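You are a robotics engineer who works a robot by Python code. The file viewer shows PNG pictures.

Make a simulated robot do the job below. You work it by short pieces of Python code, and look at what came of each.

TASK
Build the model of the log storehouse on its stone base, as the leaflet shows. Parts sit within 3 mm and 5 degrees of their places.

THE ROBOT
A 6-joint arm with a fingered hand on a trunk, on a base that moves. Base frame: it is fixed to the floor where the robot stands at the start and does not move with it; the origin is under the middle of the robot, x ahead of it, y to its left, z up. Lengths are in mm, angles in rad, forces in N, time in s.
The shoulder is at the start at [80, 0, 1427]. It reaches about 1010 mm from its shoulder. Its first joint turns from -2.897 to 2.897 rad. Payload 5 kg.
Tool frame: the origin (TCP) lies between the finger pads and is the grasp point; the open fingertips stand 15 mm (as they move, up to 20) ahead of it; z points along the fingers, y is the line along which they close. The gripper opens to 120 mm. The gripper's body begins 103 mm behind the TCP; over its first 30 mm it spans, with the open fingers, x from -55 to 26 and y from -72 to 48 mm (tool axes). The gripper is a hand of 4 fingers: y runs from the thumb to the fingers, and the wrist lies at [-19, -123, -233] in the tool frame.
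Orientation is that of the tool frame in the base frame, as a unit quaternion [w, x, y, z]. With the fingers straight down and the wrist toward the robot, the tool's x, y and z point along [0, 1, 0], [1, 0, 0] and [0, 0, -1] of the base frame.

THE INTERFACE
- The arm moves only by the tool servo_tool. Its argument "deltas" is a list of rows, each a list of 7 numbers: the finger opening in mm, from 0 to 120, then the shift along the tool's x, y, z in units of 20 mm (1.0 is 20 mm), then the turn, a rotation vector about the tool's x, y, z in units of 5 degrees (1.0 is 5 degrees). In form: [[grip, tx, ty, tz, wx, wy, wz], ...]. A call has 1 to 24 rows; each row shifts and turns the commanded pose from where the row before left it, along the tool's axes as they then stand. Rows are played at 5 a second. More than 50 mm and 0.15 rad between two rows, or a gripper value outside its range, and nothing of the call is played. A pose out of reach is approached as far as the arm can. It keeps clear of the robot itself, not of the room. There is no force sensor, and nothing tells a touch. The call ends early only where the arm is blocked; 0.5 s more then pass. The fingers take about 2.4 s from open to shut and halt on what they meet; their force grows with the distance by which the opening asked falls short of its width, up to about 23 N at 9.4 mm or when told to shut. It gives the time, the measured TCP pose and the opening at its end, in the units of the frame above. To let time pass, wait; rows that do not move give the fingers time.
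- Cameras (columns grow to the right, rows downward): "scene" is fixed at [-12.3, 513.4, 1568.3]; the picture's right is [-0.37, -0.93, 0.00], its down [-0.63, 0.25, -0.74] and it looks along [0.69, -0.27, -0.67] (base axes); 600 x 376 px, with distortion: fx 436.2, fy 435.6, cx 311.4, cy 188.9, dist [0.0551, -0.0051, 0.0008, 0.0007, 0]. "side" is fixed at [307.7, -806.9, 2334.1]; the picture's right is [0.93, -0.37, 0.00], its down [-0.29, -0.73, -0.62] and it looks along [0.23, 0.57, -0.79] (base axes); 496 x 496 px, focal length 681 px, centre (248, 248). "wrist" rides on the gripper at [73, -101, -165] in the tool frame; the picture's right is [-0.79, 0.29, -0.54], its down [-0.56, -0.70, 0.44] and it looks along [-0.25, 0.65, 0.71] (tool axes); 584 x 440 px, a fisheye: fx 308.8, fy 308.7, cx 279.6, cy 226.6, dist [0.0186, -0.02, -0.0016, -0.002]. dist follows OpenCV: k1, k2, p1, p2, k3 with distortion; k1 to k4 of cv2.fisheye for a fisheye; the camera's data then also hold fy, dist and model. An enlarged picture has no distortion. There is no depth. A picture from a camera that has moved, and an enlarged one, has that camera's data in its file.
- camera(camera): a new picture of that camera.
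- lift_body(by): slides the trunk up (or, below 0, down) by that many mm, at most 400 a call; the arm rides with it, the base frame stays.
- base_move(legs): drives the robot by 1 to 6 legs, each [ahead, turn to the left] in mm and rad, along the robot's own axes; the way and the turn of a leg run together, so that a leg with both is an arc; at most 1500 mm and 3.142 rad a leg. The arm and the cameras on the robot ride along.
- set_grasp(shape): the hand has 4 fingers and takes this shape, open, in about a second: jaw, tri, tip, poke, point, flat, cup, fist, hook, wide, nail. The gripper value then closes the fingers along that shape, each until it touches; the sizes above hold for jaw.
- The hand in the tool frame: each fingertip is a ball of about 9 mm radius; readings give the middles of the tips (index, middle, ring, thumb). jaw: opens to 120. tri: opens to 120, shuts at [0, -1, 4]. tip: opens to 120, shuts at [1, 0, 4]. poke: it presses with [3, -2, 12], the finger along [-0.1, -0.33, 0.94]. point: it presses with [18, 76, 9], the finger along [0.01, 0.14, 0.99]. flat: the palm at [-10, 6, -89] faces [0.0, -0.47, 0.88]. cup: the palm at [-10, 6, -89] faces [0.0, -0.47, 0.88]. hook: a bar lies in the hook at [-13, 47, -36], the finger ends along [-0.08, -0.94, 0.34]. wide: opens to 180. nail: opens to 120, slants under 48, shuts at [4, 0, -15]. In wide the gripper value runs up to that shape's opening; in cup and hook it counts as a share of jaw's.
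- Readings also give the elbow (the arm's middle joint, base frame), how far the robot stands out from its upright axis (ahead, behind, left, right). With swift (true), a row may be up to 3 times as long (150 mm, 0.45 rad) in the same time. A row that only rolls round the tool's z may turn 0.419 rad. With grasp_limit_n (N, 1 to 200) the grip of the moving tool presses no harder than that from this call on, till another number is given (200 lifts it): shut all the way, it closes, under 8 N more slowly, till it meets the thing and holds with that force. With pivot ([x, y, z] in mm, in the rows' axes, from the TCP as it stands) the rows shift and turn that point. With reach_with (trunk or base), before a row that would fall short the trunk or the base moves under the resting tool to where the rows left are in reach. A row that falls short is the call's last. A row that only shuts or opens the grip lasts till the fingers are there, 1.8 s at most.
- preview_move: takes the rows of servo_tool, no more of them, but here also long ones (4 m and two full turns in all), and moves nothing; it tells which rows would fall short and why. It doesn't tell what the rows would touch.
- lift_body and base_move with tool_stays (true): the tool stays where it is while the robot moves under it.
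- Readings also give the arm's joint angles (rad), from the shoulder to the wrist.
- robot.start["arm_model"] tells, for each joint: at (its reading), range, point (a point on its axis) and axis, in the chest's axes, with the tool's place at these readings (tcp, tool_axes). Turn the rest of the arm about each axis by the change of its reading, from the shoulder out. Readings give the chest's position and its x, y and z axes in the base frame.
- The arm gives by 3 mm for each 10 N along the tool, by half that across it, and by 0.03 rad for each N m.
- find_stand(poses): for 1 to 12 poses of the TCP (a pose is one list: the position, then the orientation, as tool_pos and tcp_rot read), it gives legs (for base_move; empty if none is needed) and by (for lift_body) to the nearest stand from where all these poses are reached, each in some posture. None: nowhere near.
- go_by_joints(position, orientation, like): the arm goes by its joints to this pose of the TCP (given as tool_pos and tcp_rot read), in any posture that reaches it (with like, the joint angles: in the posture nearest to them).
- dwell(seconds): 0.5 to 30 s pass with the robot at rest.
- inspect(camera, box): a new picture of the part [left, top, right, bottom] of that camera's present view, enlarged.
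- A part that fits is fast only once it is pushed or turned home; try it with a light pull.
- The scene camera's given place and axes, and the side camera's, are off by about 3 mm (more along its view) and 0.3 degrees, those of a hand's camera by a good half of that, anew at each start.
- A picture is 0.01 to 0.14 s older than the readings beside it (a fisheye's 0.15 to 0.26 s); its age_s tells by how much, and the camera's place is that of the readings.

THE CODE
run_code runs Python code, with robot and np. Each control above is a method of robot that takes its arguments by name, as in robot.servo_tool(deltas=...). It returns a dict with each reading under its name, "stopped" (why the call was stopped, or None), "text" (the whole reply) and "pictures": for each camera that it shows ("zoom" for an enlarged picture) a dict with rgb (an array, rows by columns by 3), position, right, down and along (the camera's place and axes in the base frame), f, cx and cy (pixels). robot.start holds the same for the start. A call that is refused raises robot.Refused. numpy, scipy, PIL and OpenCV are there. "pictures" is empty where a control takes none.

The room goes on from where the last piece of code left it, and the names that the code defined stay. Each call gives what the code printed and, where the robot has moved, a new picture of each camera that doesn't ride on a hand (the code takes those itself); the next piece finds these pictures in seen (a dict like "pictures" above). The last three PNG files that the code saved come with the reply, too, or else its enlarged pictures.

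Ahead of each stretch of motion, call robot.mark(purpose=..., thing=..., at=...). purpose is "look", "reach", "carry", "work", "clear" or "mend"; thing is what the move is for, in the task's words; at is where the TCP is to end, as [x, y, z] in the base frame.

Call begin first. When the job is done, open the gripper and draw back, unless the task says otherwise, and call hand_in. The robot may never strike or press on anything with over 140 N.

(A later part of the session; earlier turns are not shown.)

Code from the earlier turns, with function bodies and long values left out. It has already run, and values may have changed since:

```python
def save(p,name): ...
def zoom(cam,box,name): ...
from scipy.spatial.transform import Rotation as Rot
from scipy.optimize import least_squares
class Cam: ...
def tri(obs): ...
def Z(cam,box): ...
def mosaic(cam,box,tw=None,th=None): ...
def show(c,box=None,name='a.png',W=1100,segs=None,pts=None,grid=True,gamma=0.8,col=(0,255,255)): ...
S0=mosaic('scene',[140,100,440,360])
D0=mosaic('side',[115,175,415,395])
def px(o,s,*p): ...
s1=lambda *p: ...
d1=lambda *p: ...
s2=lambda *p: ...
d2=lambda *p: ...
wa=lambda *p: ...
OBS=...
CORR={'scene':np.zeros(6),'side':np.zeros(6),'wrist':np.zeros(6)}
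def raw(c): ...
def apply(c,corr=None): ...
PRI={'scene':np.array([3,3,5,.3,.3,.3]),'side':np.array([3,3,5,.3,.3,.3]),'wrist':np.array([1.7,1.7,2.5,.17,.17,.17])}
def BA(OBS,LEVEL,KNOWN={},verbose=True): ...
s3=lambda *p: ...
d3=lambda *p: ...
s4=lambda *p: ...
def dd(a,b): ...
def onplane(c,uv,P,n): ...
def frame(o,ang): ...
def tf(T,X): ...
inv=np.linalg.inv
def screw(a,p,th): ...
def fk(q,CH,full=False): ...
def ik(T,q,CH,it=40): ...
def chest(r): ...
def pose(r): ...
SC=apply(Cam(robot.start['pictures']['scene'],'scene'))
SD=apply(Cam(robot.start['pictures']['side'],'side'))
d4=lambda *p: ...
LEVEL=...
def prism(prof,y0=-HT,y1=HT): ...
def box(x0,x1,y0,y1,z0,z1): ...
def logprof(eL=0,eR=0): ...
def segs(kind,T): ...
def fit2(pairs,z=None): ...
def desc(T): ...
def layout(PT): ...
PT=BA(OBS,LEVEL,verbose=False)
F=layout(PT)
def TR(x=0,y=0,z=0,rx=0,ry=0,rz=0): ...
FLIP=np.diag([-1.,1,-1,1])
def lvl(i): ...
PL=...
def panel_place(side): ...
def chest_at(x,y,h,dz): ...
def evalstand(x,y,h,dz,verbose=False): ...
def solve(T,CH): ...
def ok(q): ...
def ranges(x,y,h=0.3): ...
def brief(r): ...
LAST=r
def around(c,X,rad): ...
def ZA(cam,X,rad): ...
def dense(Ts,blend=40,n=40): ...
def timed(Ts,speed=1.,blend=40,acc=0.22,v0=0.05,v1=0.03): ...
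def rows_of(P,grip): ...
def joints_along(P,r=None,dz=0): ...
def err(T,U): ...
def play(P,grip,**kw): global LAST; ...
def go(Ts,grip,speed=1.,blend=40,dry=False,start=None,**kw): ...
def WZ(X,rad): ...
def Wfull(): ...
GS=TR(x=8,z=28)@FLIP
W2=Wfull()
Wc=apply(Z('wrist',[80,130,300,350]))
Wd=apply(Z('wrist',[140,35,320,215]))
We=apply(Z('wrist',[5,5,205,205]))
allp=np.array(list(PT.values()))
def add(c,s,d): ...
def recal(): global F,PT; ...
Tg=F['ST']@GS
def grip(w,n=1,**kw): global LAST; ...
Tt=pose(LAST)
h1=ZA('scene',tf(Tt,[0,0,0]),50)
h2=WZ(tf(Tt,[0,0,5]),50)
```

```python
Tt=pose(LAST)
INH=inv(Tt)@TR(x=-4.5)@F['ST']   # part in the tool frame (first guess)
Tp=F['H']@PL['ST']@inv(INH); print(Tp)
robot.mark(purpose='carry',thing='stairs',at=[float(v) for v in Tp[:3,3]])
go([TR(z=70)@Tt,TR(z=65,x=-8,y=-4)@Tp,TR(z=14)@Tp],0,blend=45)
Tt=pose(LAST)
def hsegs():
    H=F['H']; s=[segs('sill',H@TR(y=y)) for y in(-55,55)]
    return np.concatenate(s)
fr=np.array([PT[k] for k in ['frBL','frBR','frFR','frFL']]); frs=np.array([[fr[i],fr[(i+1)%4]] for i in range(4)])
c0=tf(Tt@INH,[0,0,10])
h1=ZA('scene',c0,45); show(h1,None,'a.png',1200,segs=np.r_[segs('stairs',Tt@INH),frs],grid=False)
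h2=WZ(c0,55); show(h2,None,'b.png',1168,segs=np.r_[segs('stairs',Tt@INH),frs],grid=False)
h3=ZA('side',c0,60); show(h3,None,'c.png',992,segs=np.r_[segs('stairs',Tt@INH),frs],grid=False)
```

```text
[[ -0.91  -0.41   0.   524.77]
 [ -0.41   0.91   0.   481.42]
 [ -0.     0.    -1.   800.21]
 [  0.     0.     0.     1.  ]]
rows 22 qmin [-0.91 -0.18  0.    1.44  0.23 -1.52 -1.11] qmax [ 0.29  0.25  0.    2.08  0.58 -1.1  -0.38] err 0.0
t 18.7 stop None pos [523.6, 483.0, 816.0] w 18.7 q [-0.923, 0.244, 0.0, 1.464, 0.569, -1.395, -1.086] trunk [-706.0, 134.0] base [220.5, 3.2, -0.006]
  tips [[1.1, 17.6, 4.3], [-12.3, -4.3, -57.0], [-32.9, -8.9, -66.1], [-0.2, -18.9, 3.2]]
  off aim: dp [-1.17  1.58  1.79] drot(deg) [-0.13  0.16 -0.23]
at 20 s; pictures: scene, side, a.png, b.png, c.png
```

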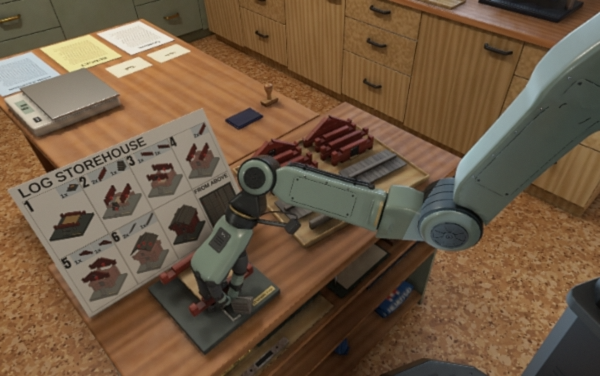

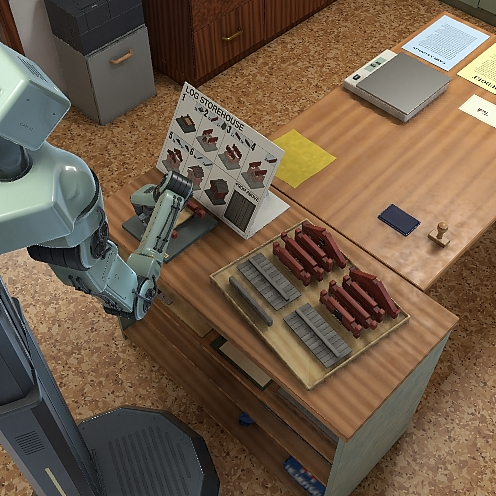

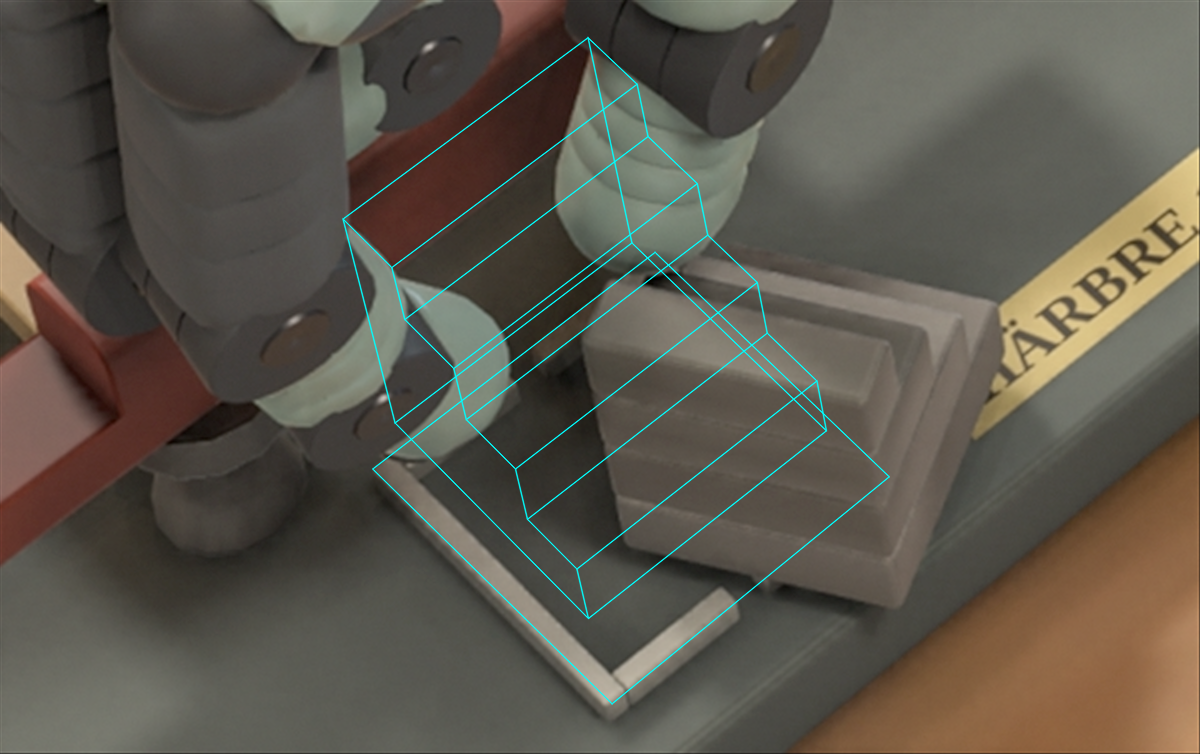

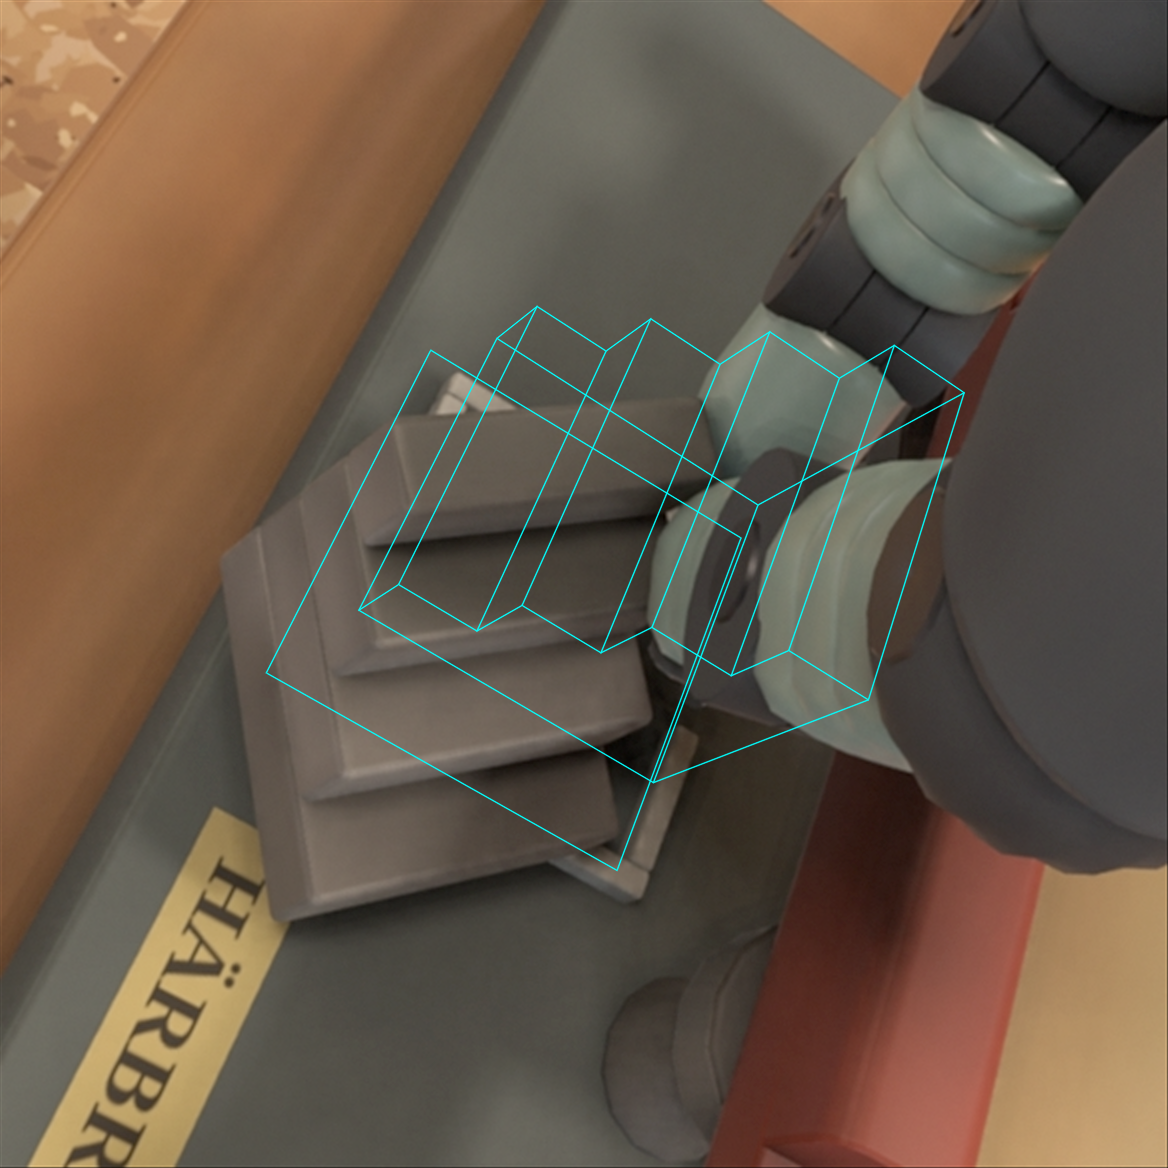

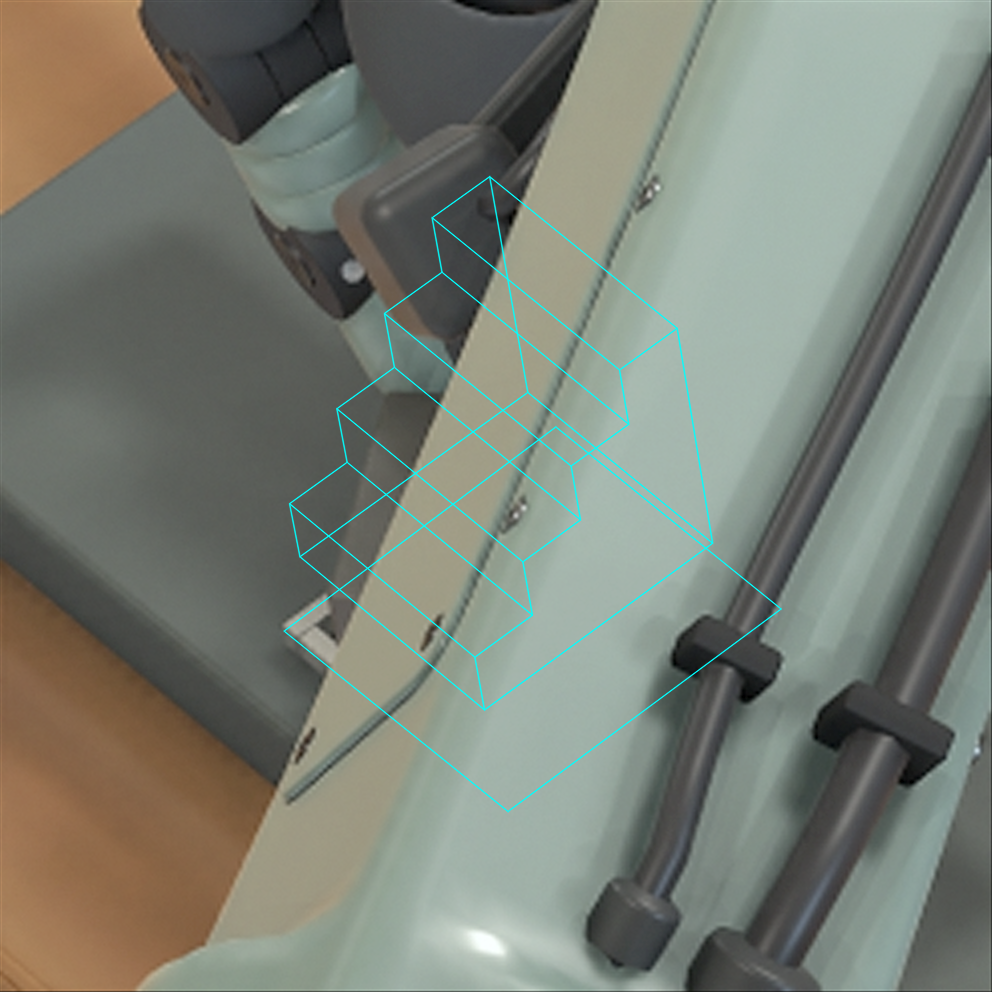

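```python
c0=np.array([505,465,795.])
h1=ZA('scene',c0,42); show(h1,None,'a.png',1200)
h2=WZ(c0,50); show(h2,None,'b.png',1168)
r=robot.camera(camera='scene'); print(r['text'])
```

```text
taken
at 20 s; pictures: a.png, b.png
```

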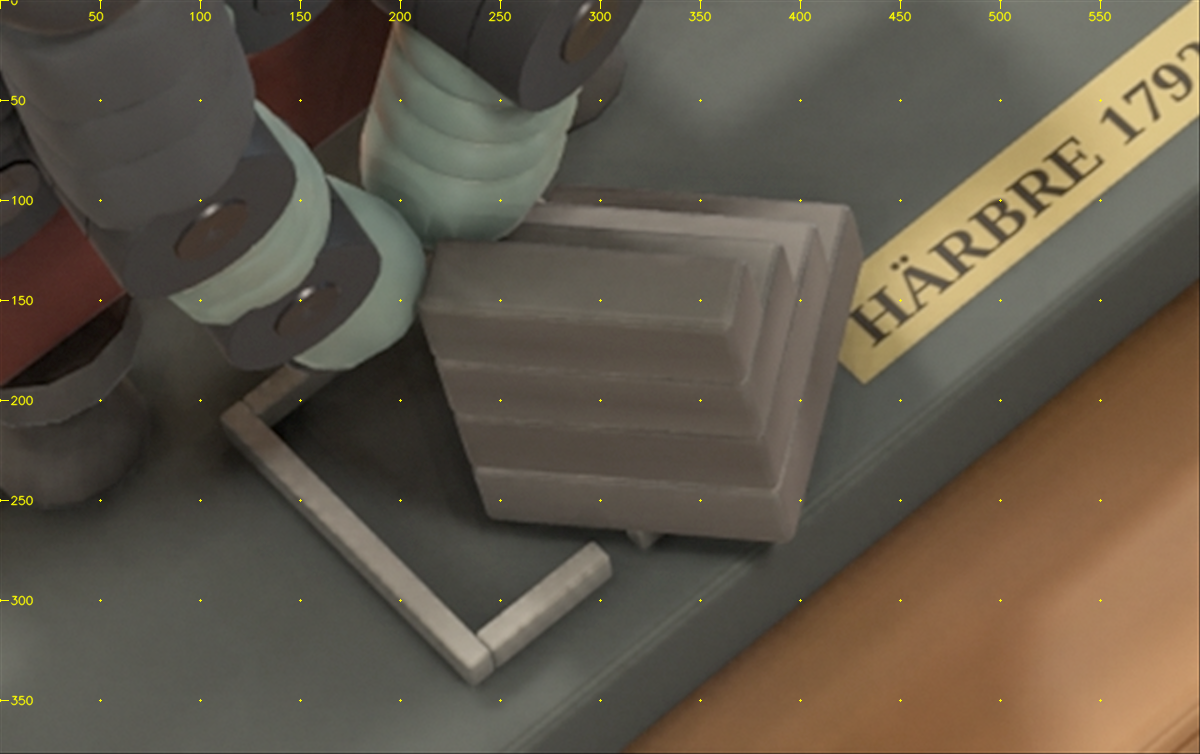

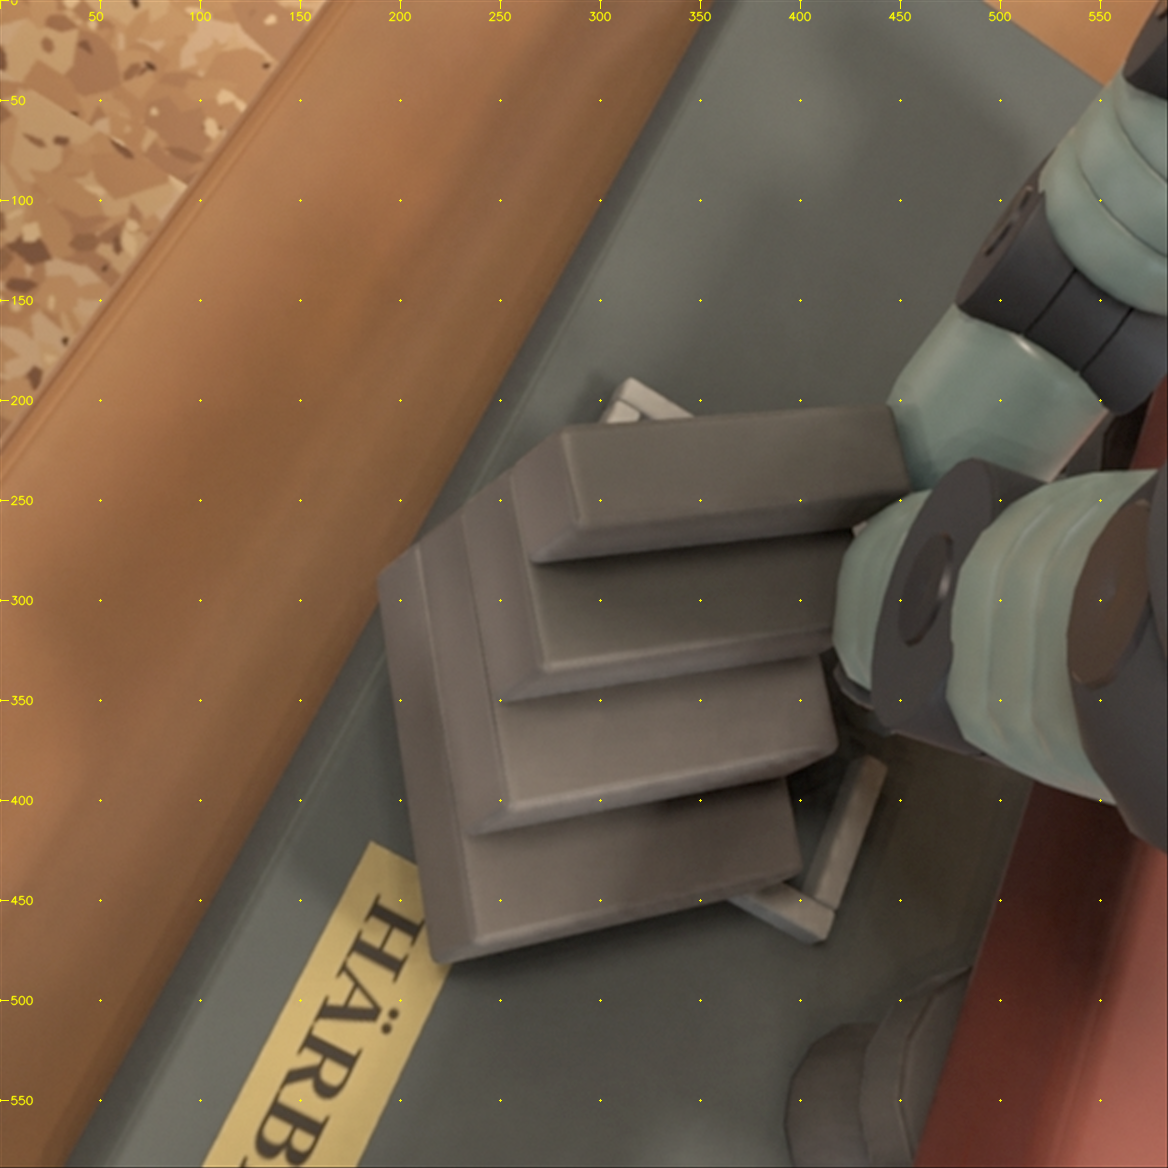

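```python
def dT(v): 
    T=np.eye(4); T[:3,:3]=Rot.from_rotvec(np.radians(v[3:6])).as_matrix(); T[:3,3]=v[:3]; return T
def fitpose(obs,T0,prior=None,s=2.,verbose=True):
    """obs: list of (cam,[(model point,(u,v) in the shown picture)])"""
    def res(v):
        T=T0@dT(v); r=[]
        for c,L in obs:
            X=tf(T,[p for p,_ in L]); uv=np.array([u for _,u in L],float)/s
            r.append(((c.proj(X)-uv)*np.linalg.norm(X-c.C,axis=1)[:,None]/c.f).ravel()/0.3)
        if prior is not None: r.append(v/np.array(prior))
        return np.concatenate(r)
    so=least_squares(res,np.zeros(6),loss='soft_l1',f_scale=2)
    n=sum(len(L) for _,L in obs)
    if verbose: print('res mm',np.linalg.norm(res(so.x)[:2*n].reshape(-1,2),axis=1)*0.3,'sd',np.sqrt(np.diag(np.linalg.inv(so.jac.T@so.jac))))
    return T0@dT(so.x)
def d6(T): return 'xyz %s rxyz %s'%(T[:3,3],Rot.from_matrix(T[:3,:3]).as_euler('xyz',degrees=True))
a=17.6;b=16.6
obs=[(h1,[([a,-b,39.6],(425,312)),([a,b,39.6],(730,322)),([9.4,-b,39.6],(440,245)),([9.4,b,39.6],(742,262)),([a,-b,.4],(492,518)),([a,b,.4],(795,540)),([-a,b,9.6],(845,208)),([-a,b,.4],(862,260))]),
     (h2,[([a,b,39.6],(565,432)),([a,-b,39.6],(890,405)),([9.4,-b,39.6],(908,480)),([9.4,b,39.6],(582,522)),([a,b,.4],(380,578)),([-a,b,.4],(438,962)),([-a,b,9.6],(478,938)),([-a,-b,9.6],(803,868)),([-8.6,b,19.6],(512,808)),([-8.6,-b,19.6],(836,745))])]
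TS=fitpose(obs,frame([505,465,775],160))
print(d6(TS)); print('in house',d6(inv(F['H'])@TS))
cs=[[x,y,0] for x in(-18,18) for y in(-17,17)]
print('bottom corners in house',tf(inv(F['H'])@TS,cs)); print('top corners in tool',tf(inv(pose(LAST))@TS,[[x,y,40] for x in(9,18) for y in(-17,17)]))
show(h1,None,'a.png',1200,segs=np.r_[segs('stairs',TS),frs],grid=False); show(h2,None,'b.png',900,segs=np.r_[segs('stairs',TS),frs],grid=False)
```

```text
res mm [2.04 1.6  1.68 1.25 1.34 2.1  2.13 2.81 1.36 2.14 1.86 1.21 1.55 0.78 0.37 1.56 0.67 1.44] sd [0.2  0.29 0.32 0.59 0.39 0.36]
xyz [516.69 456.5  774.12] rxyz [  4.52   1.85 152.38]
in house xyz [ 16.75 -96.95 -34.99] rxyz [   4.52    1.85 -141.51]
bottom corners in house [[  20.31  -72.46  -35.75]
 [  41.34  -99.04  -33.07]
 [  -7.85  -94.85  -36.92]
 [  13.18 -121.44  -34.24]]
top corners in tool [[  7.68  -0.9    3.67]
 [ 34.32 -21.86   1.03]
 [ 13.27   6.16   3.97]
 [ 39.9  -14.81   1.34]]
at 20 s; pictures: a.png, b.png
```

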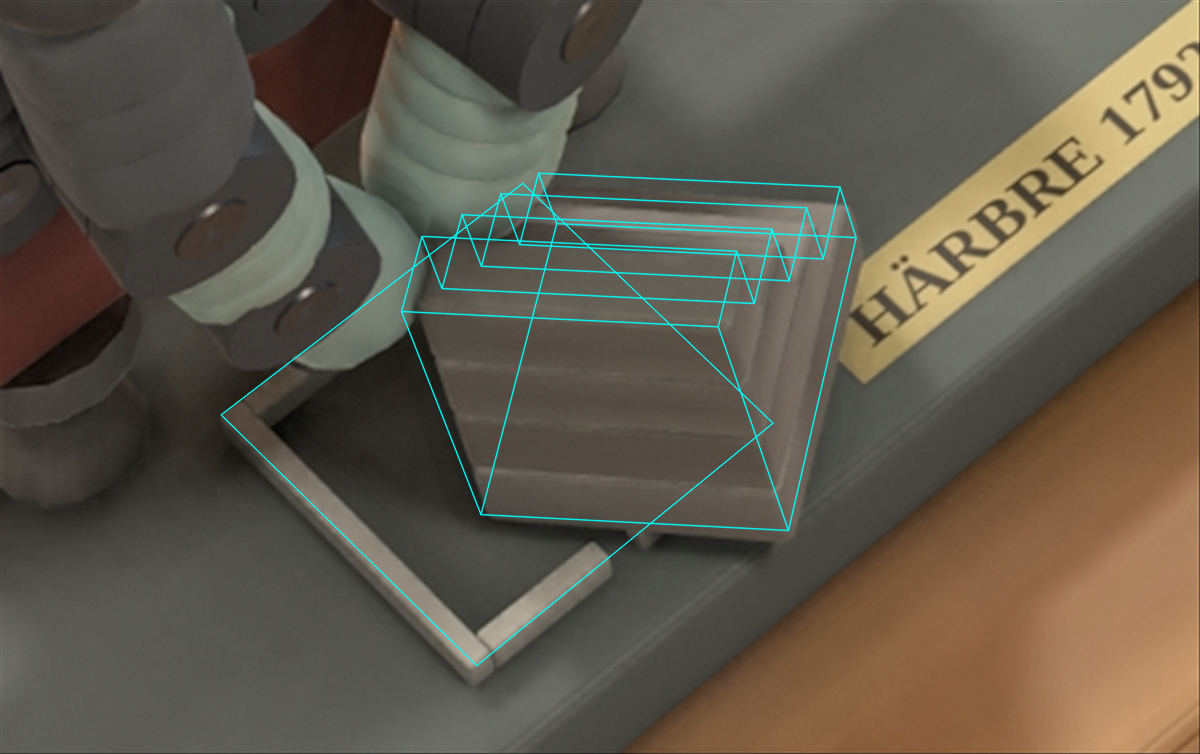

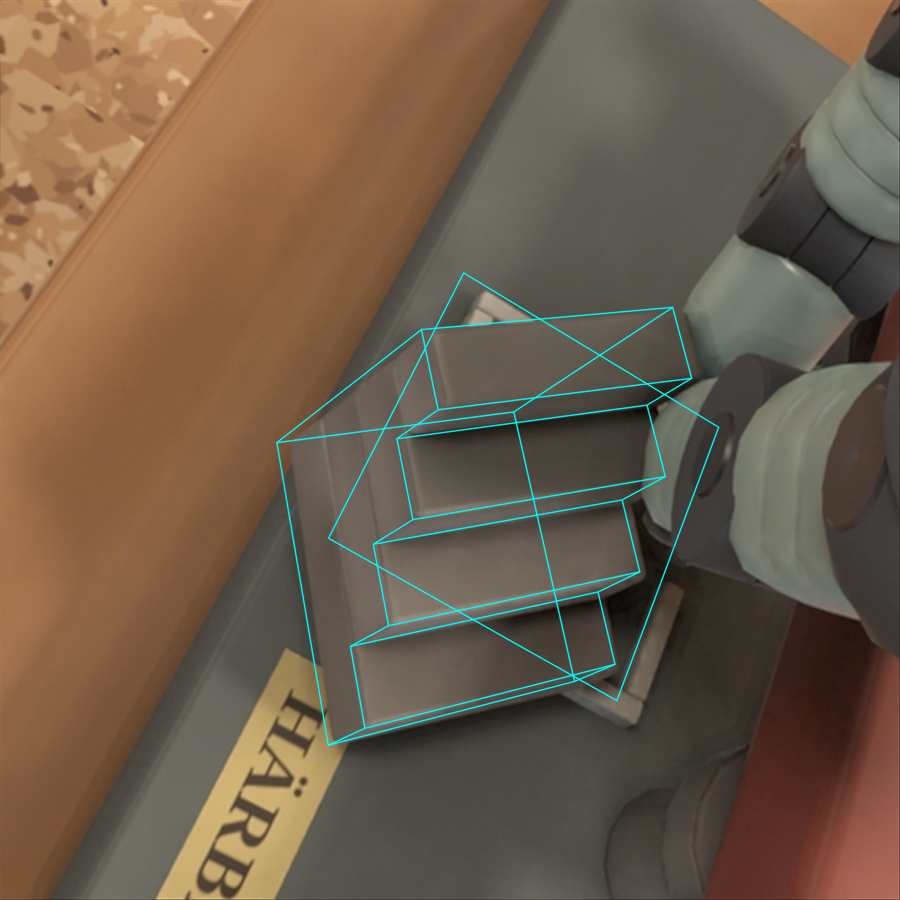

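```python
Wf=apply(Z('wrist',[60,120,400,440])); Wg=Wfull()
allp=np.array(list(PT.values()))
show(Wf,None,'a.png',1168,pts=allp,grid=False); show(Wg,None,'b.png',1168,pts=allp,grid=False)
for pitch in (0,15,25):
    G=TR(x=7,z=22)@TR(ry=-pitch)@TR(rz=180)@FLIP
    for nm,T in (('pick',TS@G),('put',F['H']@PL['ST']@G)):
        print(pitch,nm,T[:3,2],[solve(TR(z=u)@T,TR(z=dz)@chest(LAST)) for u,dz in((0,0),(25,0),(25,80))])
```

```text
0 pick [-0.01 -0.08 -1.  ] [array([-1.12,  0.06,  0.  ,  1.67, -0.04, -1.17,  0.02]), array([-1.12,  0.07,  0.  ,  1.74, -0.04, -1.24,  0.02]), array([-1.12,  0.07,  0.  ,  1.5 , -0.04, -1.01,  0.03])]
0 put [ 0.  0. -1.] [array([-1.3 ,  0.65,  0.  ,  0.74, -0.41, -1.89,  2.42]), array([-1.3 ,  0.63,  0.  ,  0.86, -0.42, -1.98,  2.38]), None]
15 pick [-0.24  0.04 -0.97] [array([-0.97,  0.07,  0.  ,  1.63,  0.28, -1.16, -0.08]), array([-0.97,  0.07,  0.  ,  1.7 ,  0.27, -1.23, -0.05]), array([-0.97,  0.08,  0.  ,  1.46,  0.3 , -1.  , -0.13])]
15 put [ 0.24  0.1  -0.97] [array([-1.39,  0.52,  0.  ,  0.94, -0.56, -1.86,  2.57]), array([-1.38,  0.5 ,  0.  ,  1.04, -0.57, -1.93,  2.52]), array([-1.39,  0.6 ,  0.  ,  0.61, -0.54, -1.66,  2.69])]
25 pick [-0.38  0.12 -0.92] [array([-0.88,  0.08,  0.  ,  1.57,  0.48, -1.16, -0.14]), array([-0.88,  0.08,  0.  ,  1.64,  0.47, -1.23, -0.11]), array([-0.88,  0.1 ,  0.  ,  1.39,  0.52, -1.02, -0.23])]
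25 put [ 0.39  0.17 -0.91] [array([-1.44,  0.46,  0.  ,  0.98, -0.66, -1.81,  2.69]), array([-1.44,  0.45,  0.  ,  1.08, -0.68, -1.88,  2.64]), array([-1.44,  0.54,  0.  ,  0.67, -0.64, -1.63,  2.84])]
at 20 s; pictures: a.png, b.png
```

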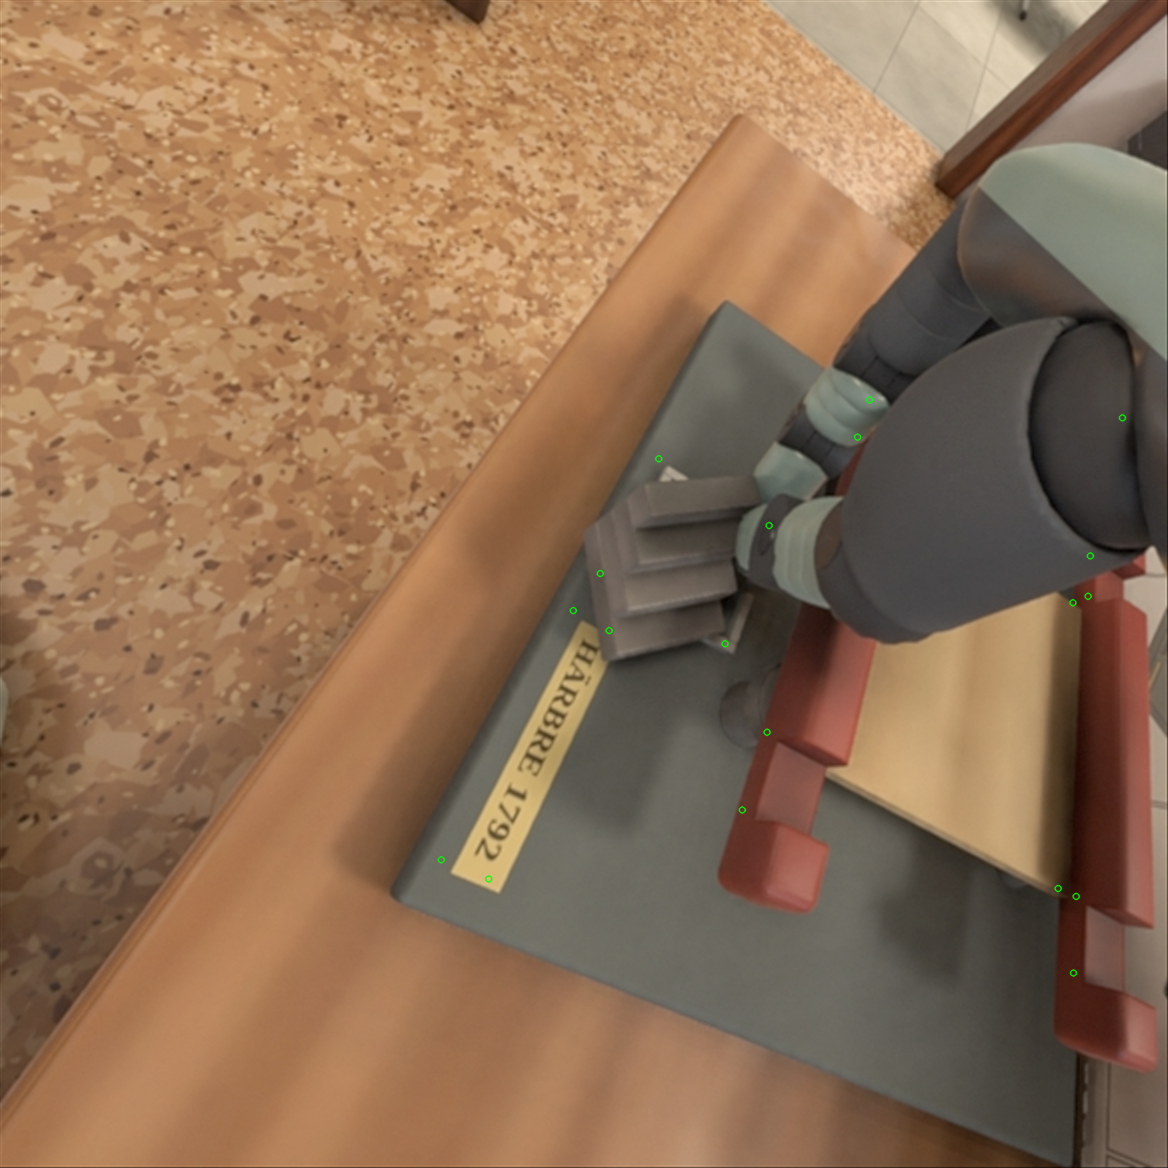

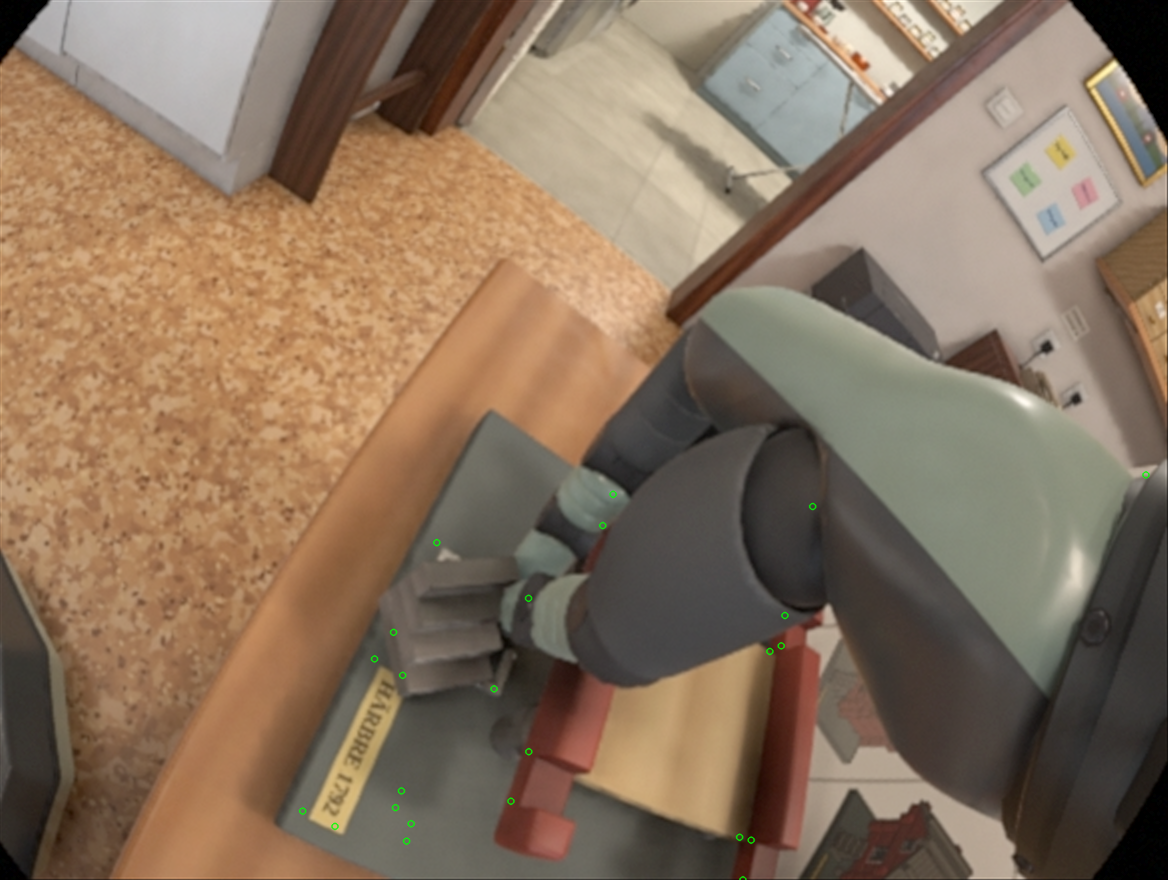

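```python
from scipy.sparse import lil_matrix
VIEW={}
def vkey(c): raw(c); return tuple(np.round(c.C0,1))
def apply(c,corr=None,view=None):
    raw(c); k=(CORR if corr is None else corr)[c.name]
    c.C=c.C0+c.R0.T@k[:3]; c.R=Rot.from_rotvec(np.radians(k[3:])).as_matrix()@c.R0
    if c.name=='wrist':
        v=(VIEW if view is None else view).get(vkey(c))
        if v is not None:
            tcp=c.C0+c.R0.T@TCPinCam; Q=Rot.from_rotvec(np.radians(v[3:])).as_matrix()
            c.C=tcp+Q@(c.C-tcp)+v[:3]; c.R=c.R@Q.T
    return c
TCPinCam=Wg.R0@(pose(LAST)[:3,3]-Wg.C0); print(TCPinCam)
VPRI=np.array([.5,.5,.5,.15,.15,.15])
TIPS=[]   # (cam, uv, world point) of fingertips seen by fixed cameras
def BA(OBS,LEVEL,verbose=False):
    keys=list(OBS); cams=list({id(c):c for o in OBS.values() for c,_ in o}.values())
    for c in cams: apply(c)
    vk=sorted({vkey(c) for c in cams if c.name=='wrist'}); nv=18+6*len(vk)
    X0=np.array([tri(OBS[k])[0] for k in keys])
    per=[(c,np.array([i for i,k in enumerate(keys) for cc,_ in OBS[k] if cc is c]),np.array([uv for k in keys for cc,uv in OBS[k] if cc is c])) for c in cams]
    LI=[[keys.index(k) for k in L] for L in LEVEL]
    def res(v,det=False):
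        corr={'scene':v[:6],'side':v[6:12],'wrist':v[12:18]}; view={k:v[18+6*i:24+6*i] for i,k in enumerate(vk)}
        X=v[nv:].reshape(-1,3); r=[corr[k]/PRI[k] for k in corr]+[u/VPRI for u in view.values()]
        for c,idx,uv in per:
            apply(c,corr,view); e=(c.proj(X[idx])-uv)*((X[idx]-c.C)@c.R[2])[:,None]/c.f; r.append(e.ravel()/0.35)
            if det: print(c.name,len(idx),'rms',np.sqrt((e**2).mean()).round(2),'max',np.abs(e).max().round(2))
        for c,uv,P in TIPS:
            apply(c,corr,view); r.append((c.proj(P)[0]-uv)*np.linalg.norm(P-c.C)/c.f/0.8)
        for L in LI: z=X[L,2]; r.append((z-z.mean())/0.4)
        return np.concatenate(r)
    v0=np.r_[CORR['scene'],CORR['side'],CORR['wrist'],np.concatenate([VIEW.get(k,np.zeros(6)) for k in vk]),X0.ravel()]
    s=least_squares(res,v0,loss='soft_l1',f_scale=2.5); res(s.x,True)
    CORR['scene']=s.x[:6].copy();CORR['side']=s.x[6:12].copy();CORR['wrist']=s.x[12:18].copy()
    for i,k in enumerate(vk): VIEW[k]=s.x[18+6*i:24+6*i].copy(); print('view',VIEW[k])
    for c in cams: apply(c)
    sd=np.sqrt(np.diag(np.linalg.inv(s.jac.T@s.jac))); print('sd wrist',sd[12:18],'sd pt',sd[nv:nv+3],sd[-15:-12])
    return dict(zip(keys,s.x[nv:].reshape(-1,3)))
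add(Wf,2,dict(labFL=(582,621),labFR=(451,873),labBR=(499,893),frFL=(666,466),frBR=(733,652),SF_rFL=(778,743),SF_rFR=(753,822),flBR=(1069,897),SB_rFL=(1087,907),SB_rFR=(1085,984)))
recal()
for c in (h1,h2): apply(c)
TS=fitpose(obs,TS); print(d6(TS)); print('in house',d6(inv(F['H'])@TS)); print(tf(inv(F['H'])@TS,cs))
```

```text
[ -4.8   44.34 200.61]
scene 66 rms 0.18 max 0.66
side 66 rms 0.18 max 0.91
wrist 10 rms 0.08 max 0.18
wrist 5 rms 0.15 max 0.41
wrist 9 rms 0.17 max 0.32
wrist 7 rms 0.2 max 0.38
scene 4 rms 0.15 max 0.25
side 4 rms 0.16 max 0.33
wrist 11 rms 0.07 max 0.16
view [-0.08  0.02 -0.12  0.01  0.01 -0.08]
view [-0.17  0.05  0.02 -0.07 -0.01 -0.05]
view [ 0.24 -0.03  0.14  0.05  0.03 -0.04]
sd wrist [1.07 1.01 1.58 0.12 0.1  0.1 ] sd pt [0.85 0.99 2.12] [1.49 1.24 2.19]
{'scene': array([ 1.96,  1.39, -3.18, -0.37,  0.2 , -0.21]), 'side': array([ 3.13,  0.26,  4.71,  0.06,  0.05, -0.14]), 'wrist': array([-0.04, -1.78,  0.52,  0.06, -0.11, -0.15])}
L1 [856.88 222.44 760.57] yaw -75.44
L2 [898.94 223.05 760.5 ] yaw -75.29
L3 [935.82 242.99 760.48] yaw -75.46
R1 [909.96  19.63 760.52] yaw -75.26
R2 [946.69  39.67 760.59] yaw -75.40
R3 [988.88  40.33 760.61] yaw -75.33
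GW [975.16 253.2  760.9 ] yaw -75.29
GP [1028.3    50.76  760.85] yaw -75.33
p1 [778.74 201.9  760.22] yaw -75.25
p2 [829.69  -6.84 760.18] yaw -76.28
ST [757.52 -69.08 759.54] yaw -86.92
H [600.7  513.08 808.93] yaw -66.12
RB [704.88 156.44 760.45] yaw -75.16
res mm [0.75 0.95 0.27 0.36 0.11 0.47 0.46 0.68 0.2  0.4  1.07 0.6  0.94 0.33 0.36 0.59 0.1  0.23] sd [0.15 0.15 0.2  0.25 0.29 0.25]
xyz [515.3  458.07 776.02] rxyz [  4.01   0.67 151.71]
in house xyz [  15.72 -100.36  -32.91] rxyz [   4.01    0.67 -142.17]
[[  19.55  -75.92  -33.89]
 [  40.33 -102.73  -31.51]
 [  -8.88  -98.    -34.31]
 [  11.9  -124.8   -31.93]]
at 20 s; pictures: none, as the robot has not moved
```

```python
Tt=pose(LAST)
Th=frame(TS[:3,3],151.7)@TR(x=7,z=22+62)@TR(rz=180)@FLIP
robot.mark(purpose='mend',thing='stairs',at=[float(v) for v in Th[:3,3]])
P=timed([Tt,TR(z=45,x=2,y=1)@Tt,Th],0.8,25); joints_along(P)
play(P,lambda i,n:10 if i<4 else 45)
LAST=robot.set_grasp(shape='tri'); brief(LAST)
c0=np.array([512,460,795.])
h1=ZA('scene',c0,42); show(h1,None,'a.png',1200,segs=np.r_[segs('stairs',TS),frs],grid=False)
h2=WZ(c0,50); show(h2,None,'b.png',1168,segs=np.r_[segs('stairs',TS),frs],grid=False)
Tt=pose(LAST); h3=ZA('scene',tf(Tt,[0,0,-40]),100); show(h3,None,'c.png',1200,pts=tf(Tt,LAST['fingertips']))
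```

```text
rows 14 qmin [-1.11  0.03  0.    1.45 -0.01 -1.48 -1.1 ] qmax [-0.91  0.26  0.    1.87  0.58 -1.26  0.02] err 0.0
t 22.9 stop None pos [509.4, 460.9, 859.6] w 46.5 q [-1.117, 0.024, 0.0, 1.869, -0.012, -1.244, 0.028] trunk [-706.0, 134.0] base [220.5, 3.2, -0.006]
  tips [[0.6, 30.8, 4.6], [-10.3, -5.1, -54.9], [-32.7, -8.1, -65.4], [-0.7, -32.9, 3.3]]
  off aim: dp [ 0.27 -0.49 -0.42] drot(deg) [0.28 0.17 0.42]
t 23.8 stop None pos [509.5, 461.0, 859.6] w 111.1 q [-1.117, 0.024, 0.0, 1.869, -0.012, -1.246, 0.026] trunk [-706.0, 134.0] base [220.5, 3.2, -0.006]
  tips [[9.4, 64.8, 4.4], [-11.6, 63.8, 5.0], [-32.7, -8.1, -65.4], [0.5, -66.7, 2.8]]
at 27 s; pictures: scene, side, a.png, b.png, c.png
```

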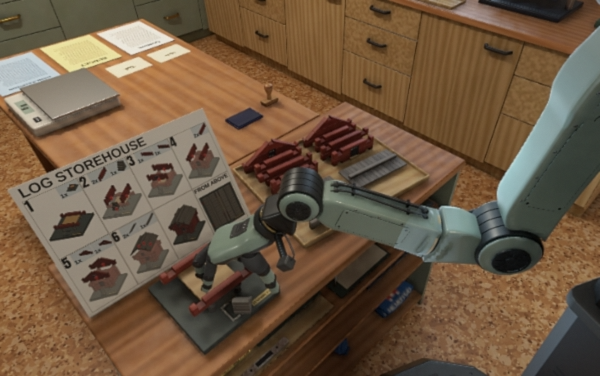

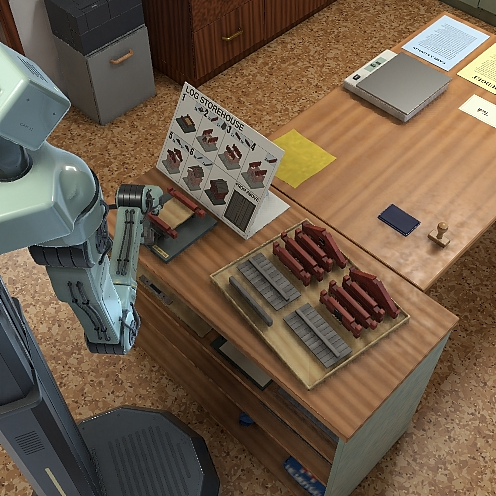

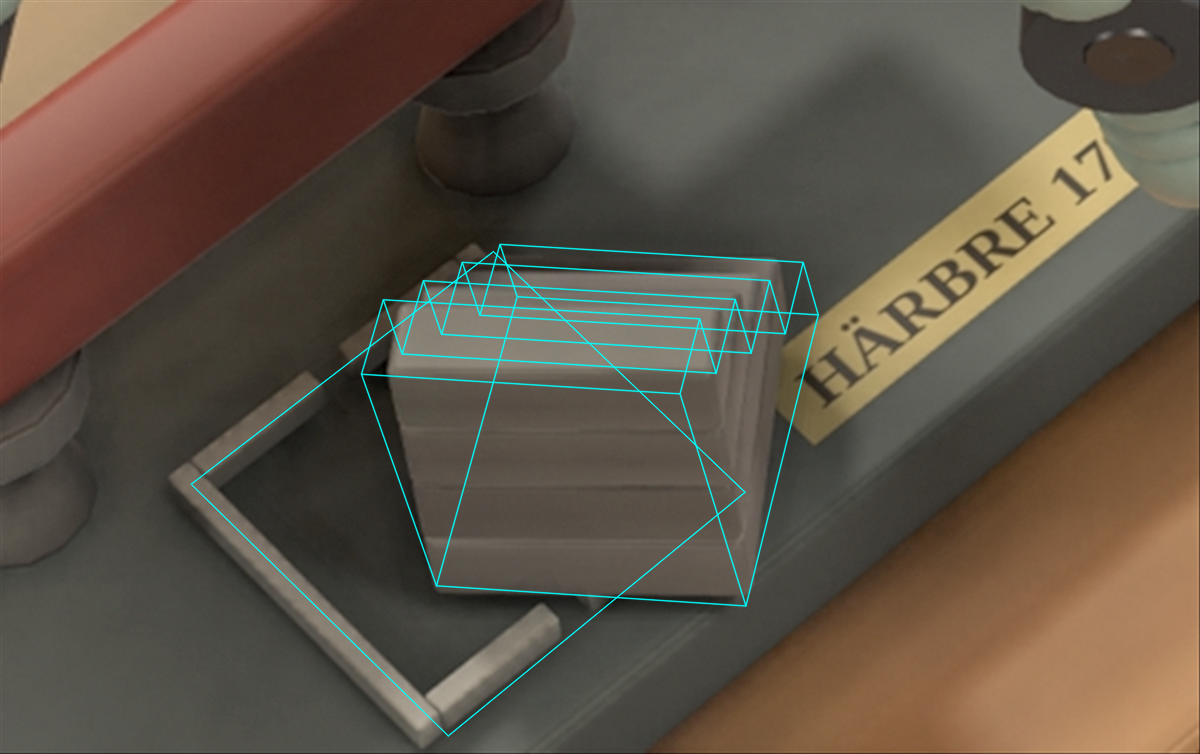

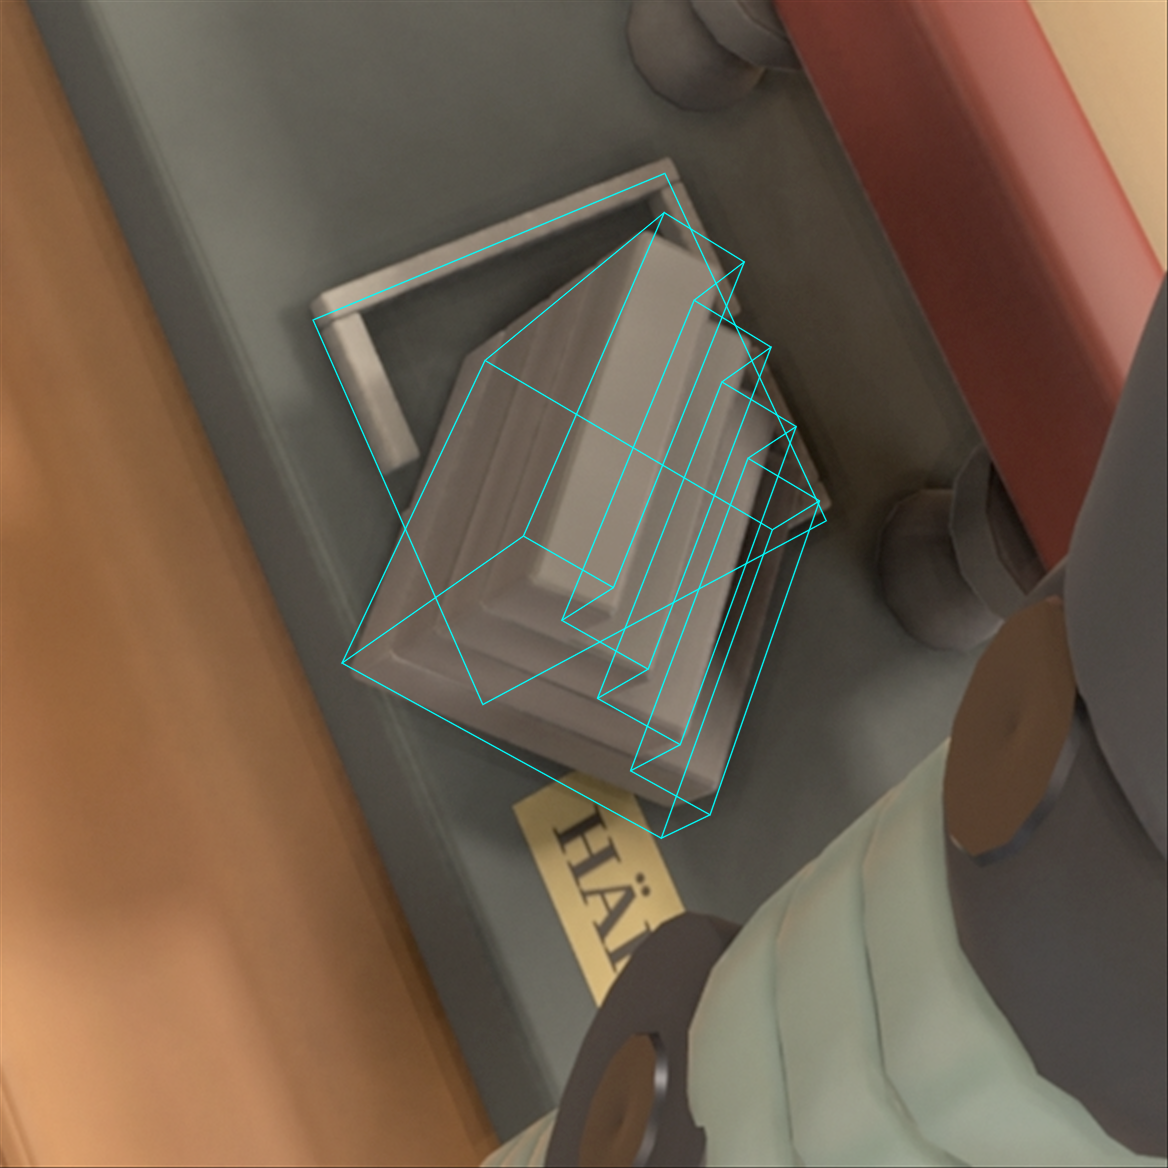

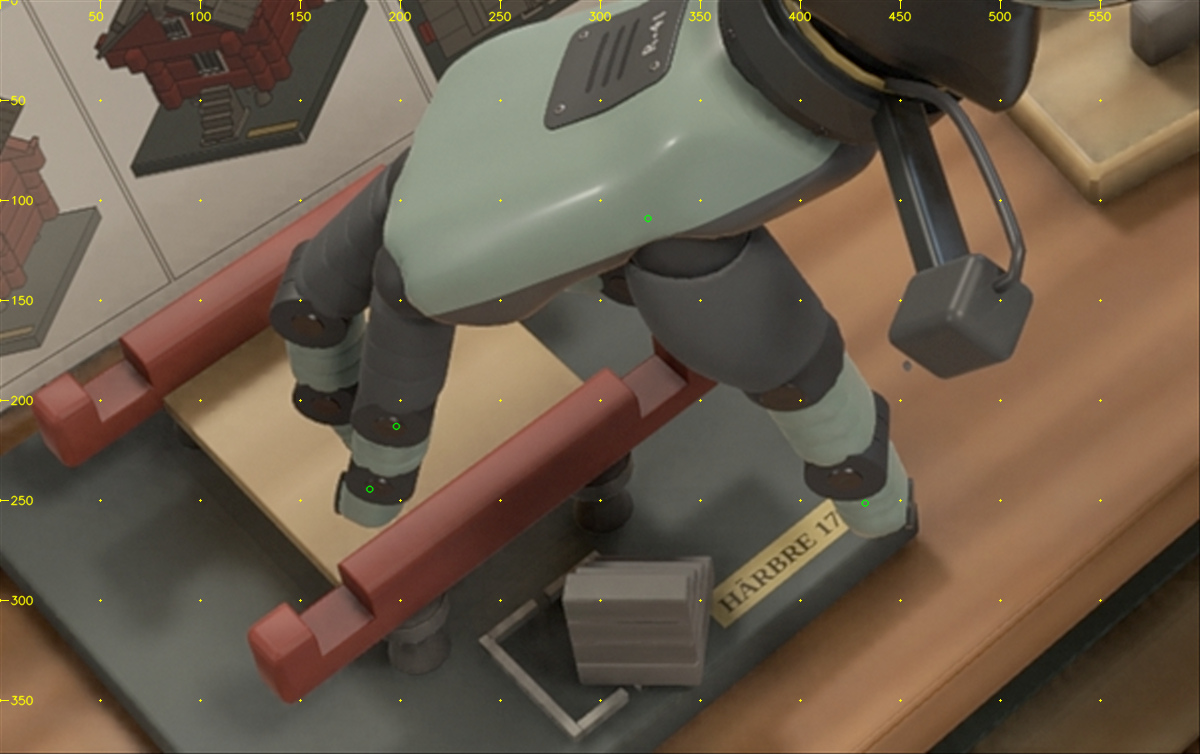

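```python
add(h2,2,dict(frFL=(312,303),frBL=(668,158),frBR=(830,504),labFL=(513,806)))
recal(); apply(h1);apply(h2)
def frsegs():
    fr=np.array([PT[k] for k in ['frBL','frBR','frFR','frFL']]); return np.array([[fr[i],fr[(i+1)%4]] for i in range(4)])
obs=[(h1,[([a,-b,39.6],(391,372)),([a,b,39.6],(712,372)),([9.4,-b,39.6],(400,305)),([a,-b,.4],(438,590)),([a,b,.4],(740,598)),([-a,b,9.6],(778,262))]),
     (h2,[([a,-b,39.6],(648,232)),([9.4,-b,39.6],(722,275)),([9.4,b,39.6],(613,607)),([a,b,39.6],(533,577)),([a,b,.4],(355,672)),([-a,b,.4],(682,810)),([-a,b,9.6],(717,790)),([a,-b,.4],(466,355))])]
TS=fitpose(obs,TS); print(d6(TS)); print('in house',d6(inv(F['H'])@TS))
yawS=np.degrees(np.arctan2(TS[1,0],TS[0,0]))
Th=frame(TS[:3,3],yawS)@TR(x=6,z=21+42)@TR(rz=180)@FLIP
LAST=robot.set_grasp(shape='tip')
P=timed([pose(LAST),Th],0.1); P=[P[0]]*3+P
play(P,44)
Tt=pose(LAST); h3=ZA('scene',tf(Tt,[0,0,-30]),70); show(h3,None,'a.png',1200,pts=tf(Tt,LAST['fingertips']))
h4=WZ(tf(Tt,[0,0,-15]),70); show(h4,None,'b.png',1168,pts=tf(Tt,LAST['fingertips']))
```

```text
scene 66 rms 0.18 max 0.66
side 66 rms 0.19 max 0.93
wrist 10 rms 0.08 max 0.18
wrist 4 rms 0.17 max 0.43
wrist 5 rms 0.15 max 0.41
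wrist 9 rms 0.18 max 0.33
wrist 7 rms 0.2 max 0.37
scene 4 rms 0.15 max 0.25
side 4 rms 0.16 max 0.33
wrist 11 rms 0.07 max 0.17
view [ 0.31  0.05  0.08  0.02 -0.02 -0.04]
view [-0.24 -0.07 -0.17 -0.    0.02 -0.06]
view [-0.19 -0.05  0.04 -0.08 -0.01 -0.03]
view [ 0.1   0.13  0.09  0.05  0.04 -0.01]
sd wrist [1.05 0.96 1.49 0.11 0.1  0.1 ] sd pt [0.72 0.78 1.99] [1.18 1.05 2.1 ]
{'scene': array([ 2.35,  1.9 , -4.37, -0.37,  0.25, -0.17]), 'side': array([ 3.86,  0.09,  2.8 ,  0.06,  0.08, -0.08]), 'wrist': array([-0.02, -1.92,  1.12,  0.02, -0.1 , -0.13])}
L1 [857.27 223.09 759.95] yaw -75.38
L2 [899.39 223.77 759.88] yaw -75.23
L3 [936.31 243.77 759.86] yaw -75.40
R1 [910.65  20.05 759.91] yaw -75.20
R2 [947.42  40.15 759.97] yaw -75.34
R3 [989.67  40.87 759.99] yaw -75.27
GW [975.7  254.04 760.32] yaw -75.23
GP [1029.14   51.37  760.28] yaw -75.27
p1 [779.06 202.43 759.55] yaw -75.18
p2 [830.31  -6.54 759.52] yaw -76.22
ST [758.09 -68.96 758.94] yaw -86.86
H [600.4  513.86 808.26] yaw -66.05
RB [705.13 156.83 759.79] yaw -75.09
res mm [0.59 0.76 0.26 0.45 1.29 0.44 0.4  0.24 0.98 0.35 0.36 1.36 0.33 0.24] sd [0.25 0.25 0.49 0.29 0.28 0.28]
xyz [515.97 460.27 774.77] rxyz [  0.67  -1.12 157.69]
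in house xyz [ 14.71 -98.92 -33.49] rxyz [   0.67   -1.12 -136.25]
t 34.4 stop None pos [509.5, 463.0, 839.1] w 43.9 q [-1.096, 0.024, 0.0, 1.808, 0.052, -1.19, -0.091] trunk [-706.0, 134.0] base [220.5, 3.2, -0.006]
  tips [[0.0, 31.2, 5.5], [-11.1, -5.1, -54.8], [-32.7, -7.5, -65.8], [-0.3, -33.0, 3.2]]
  off aim: dp [-0.92  0.45  1.33] drot(deg) [-0.13 -0.09 -0.42]
at 34 s; pictures: scene, side, a.png, b.png
```

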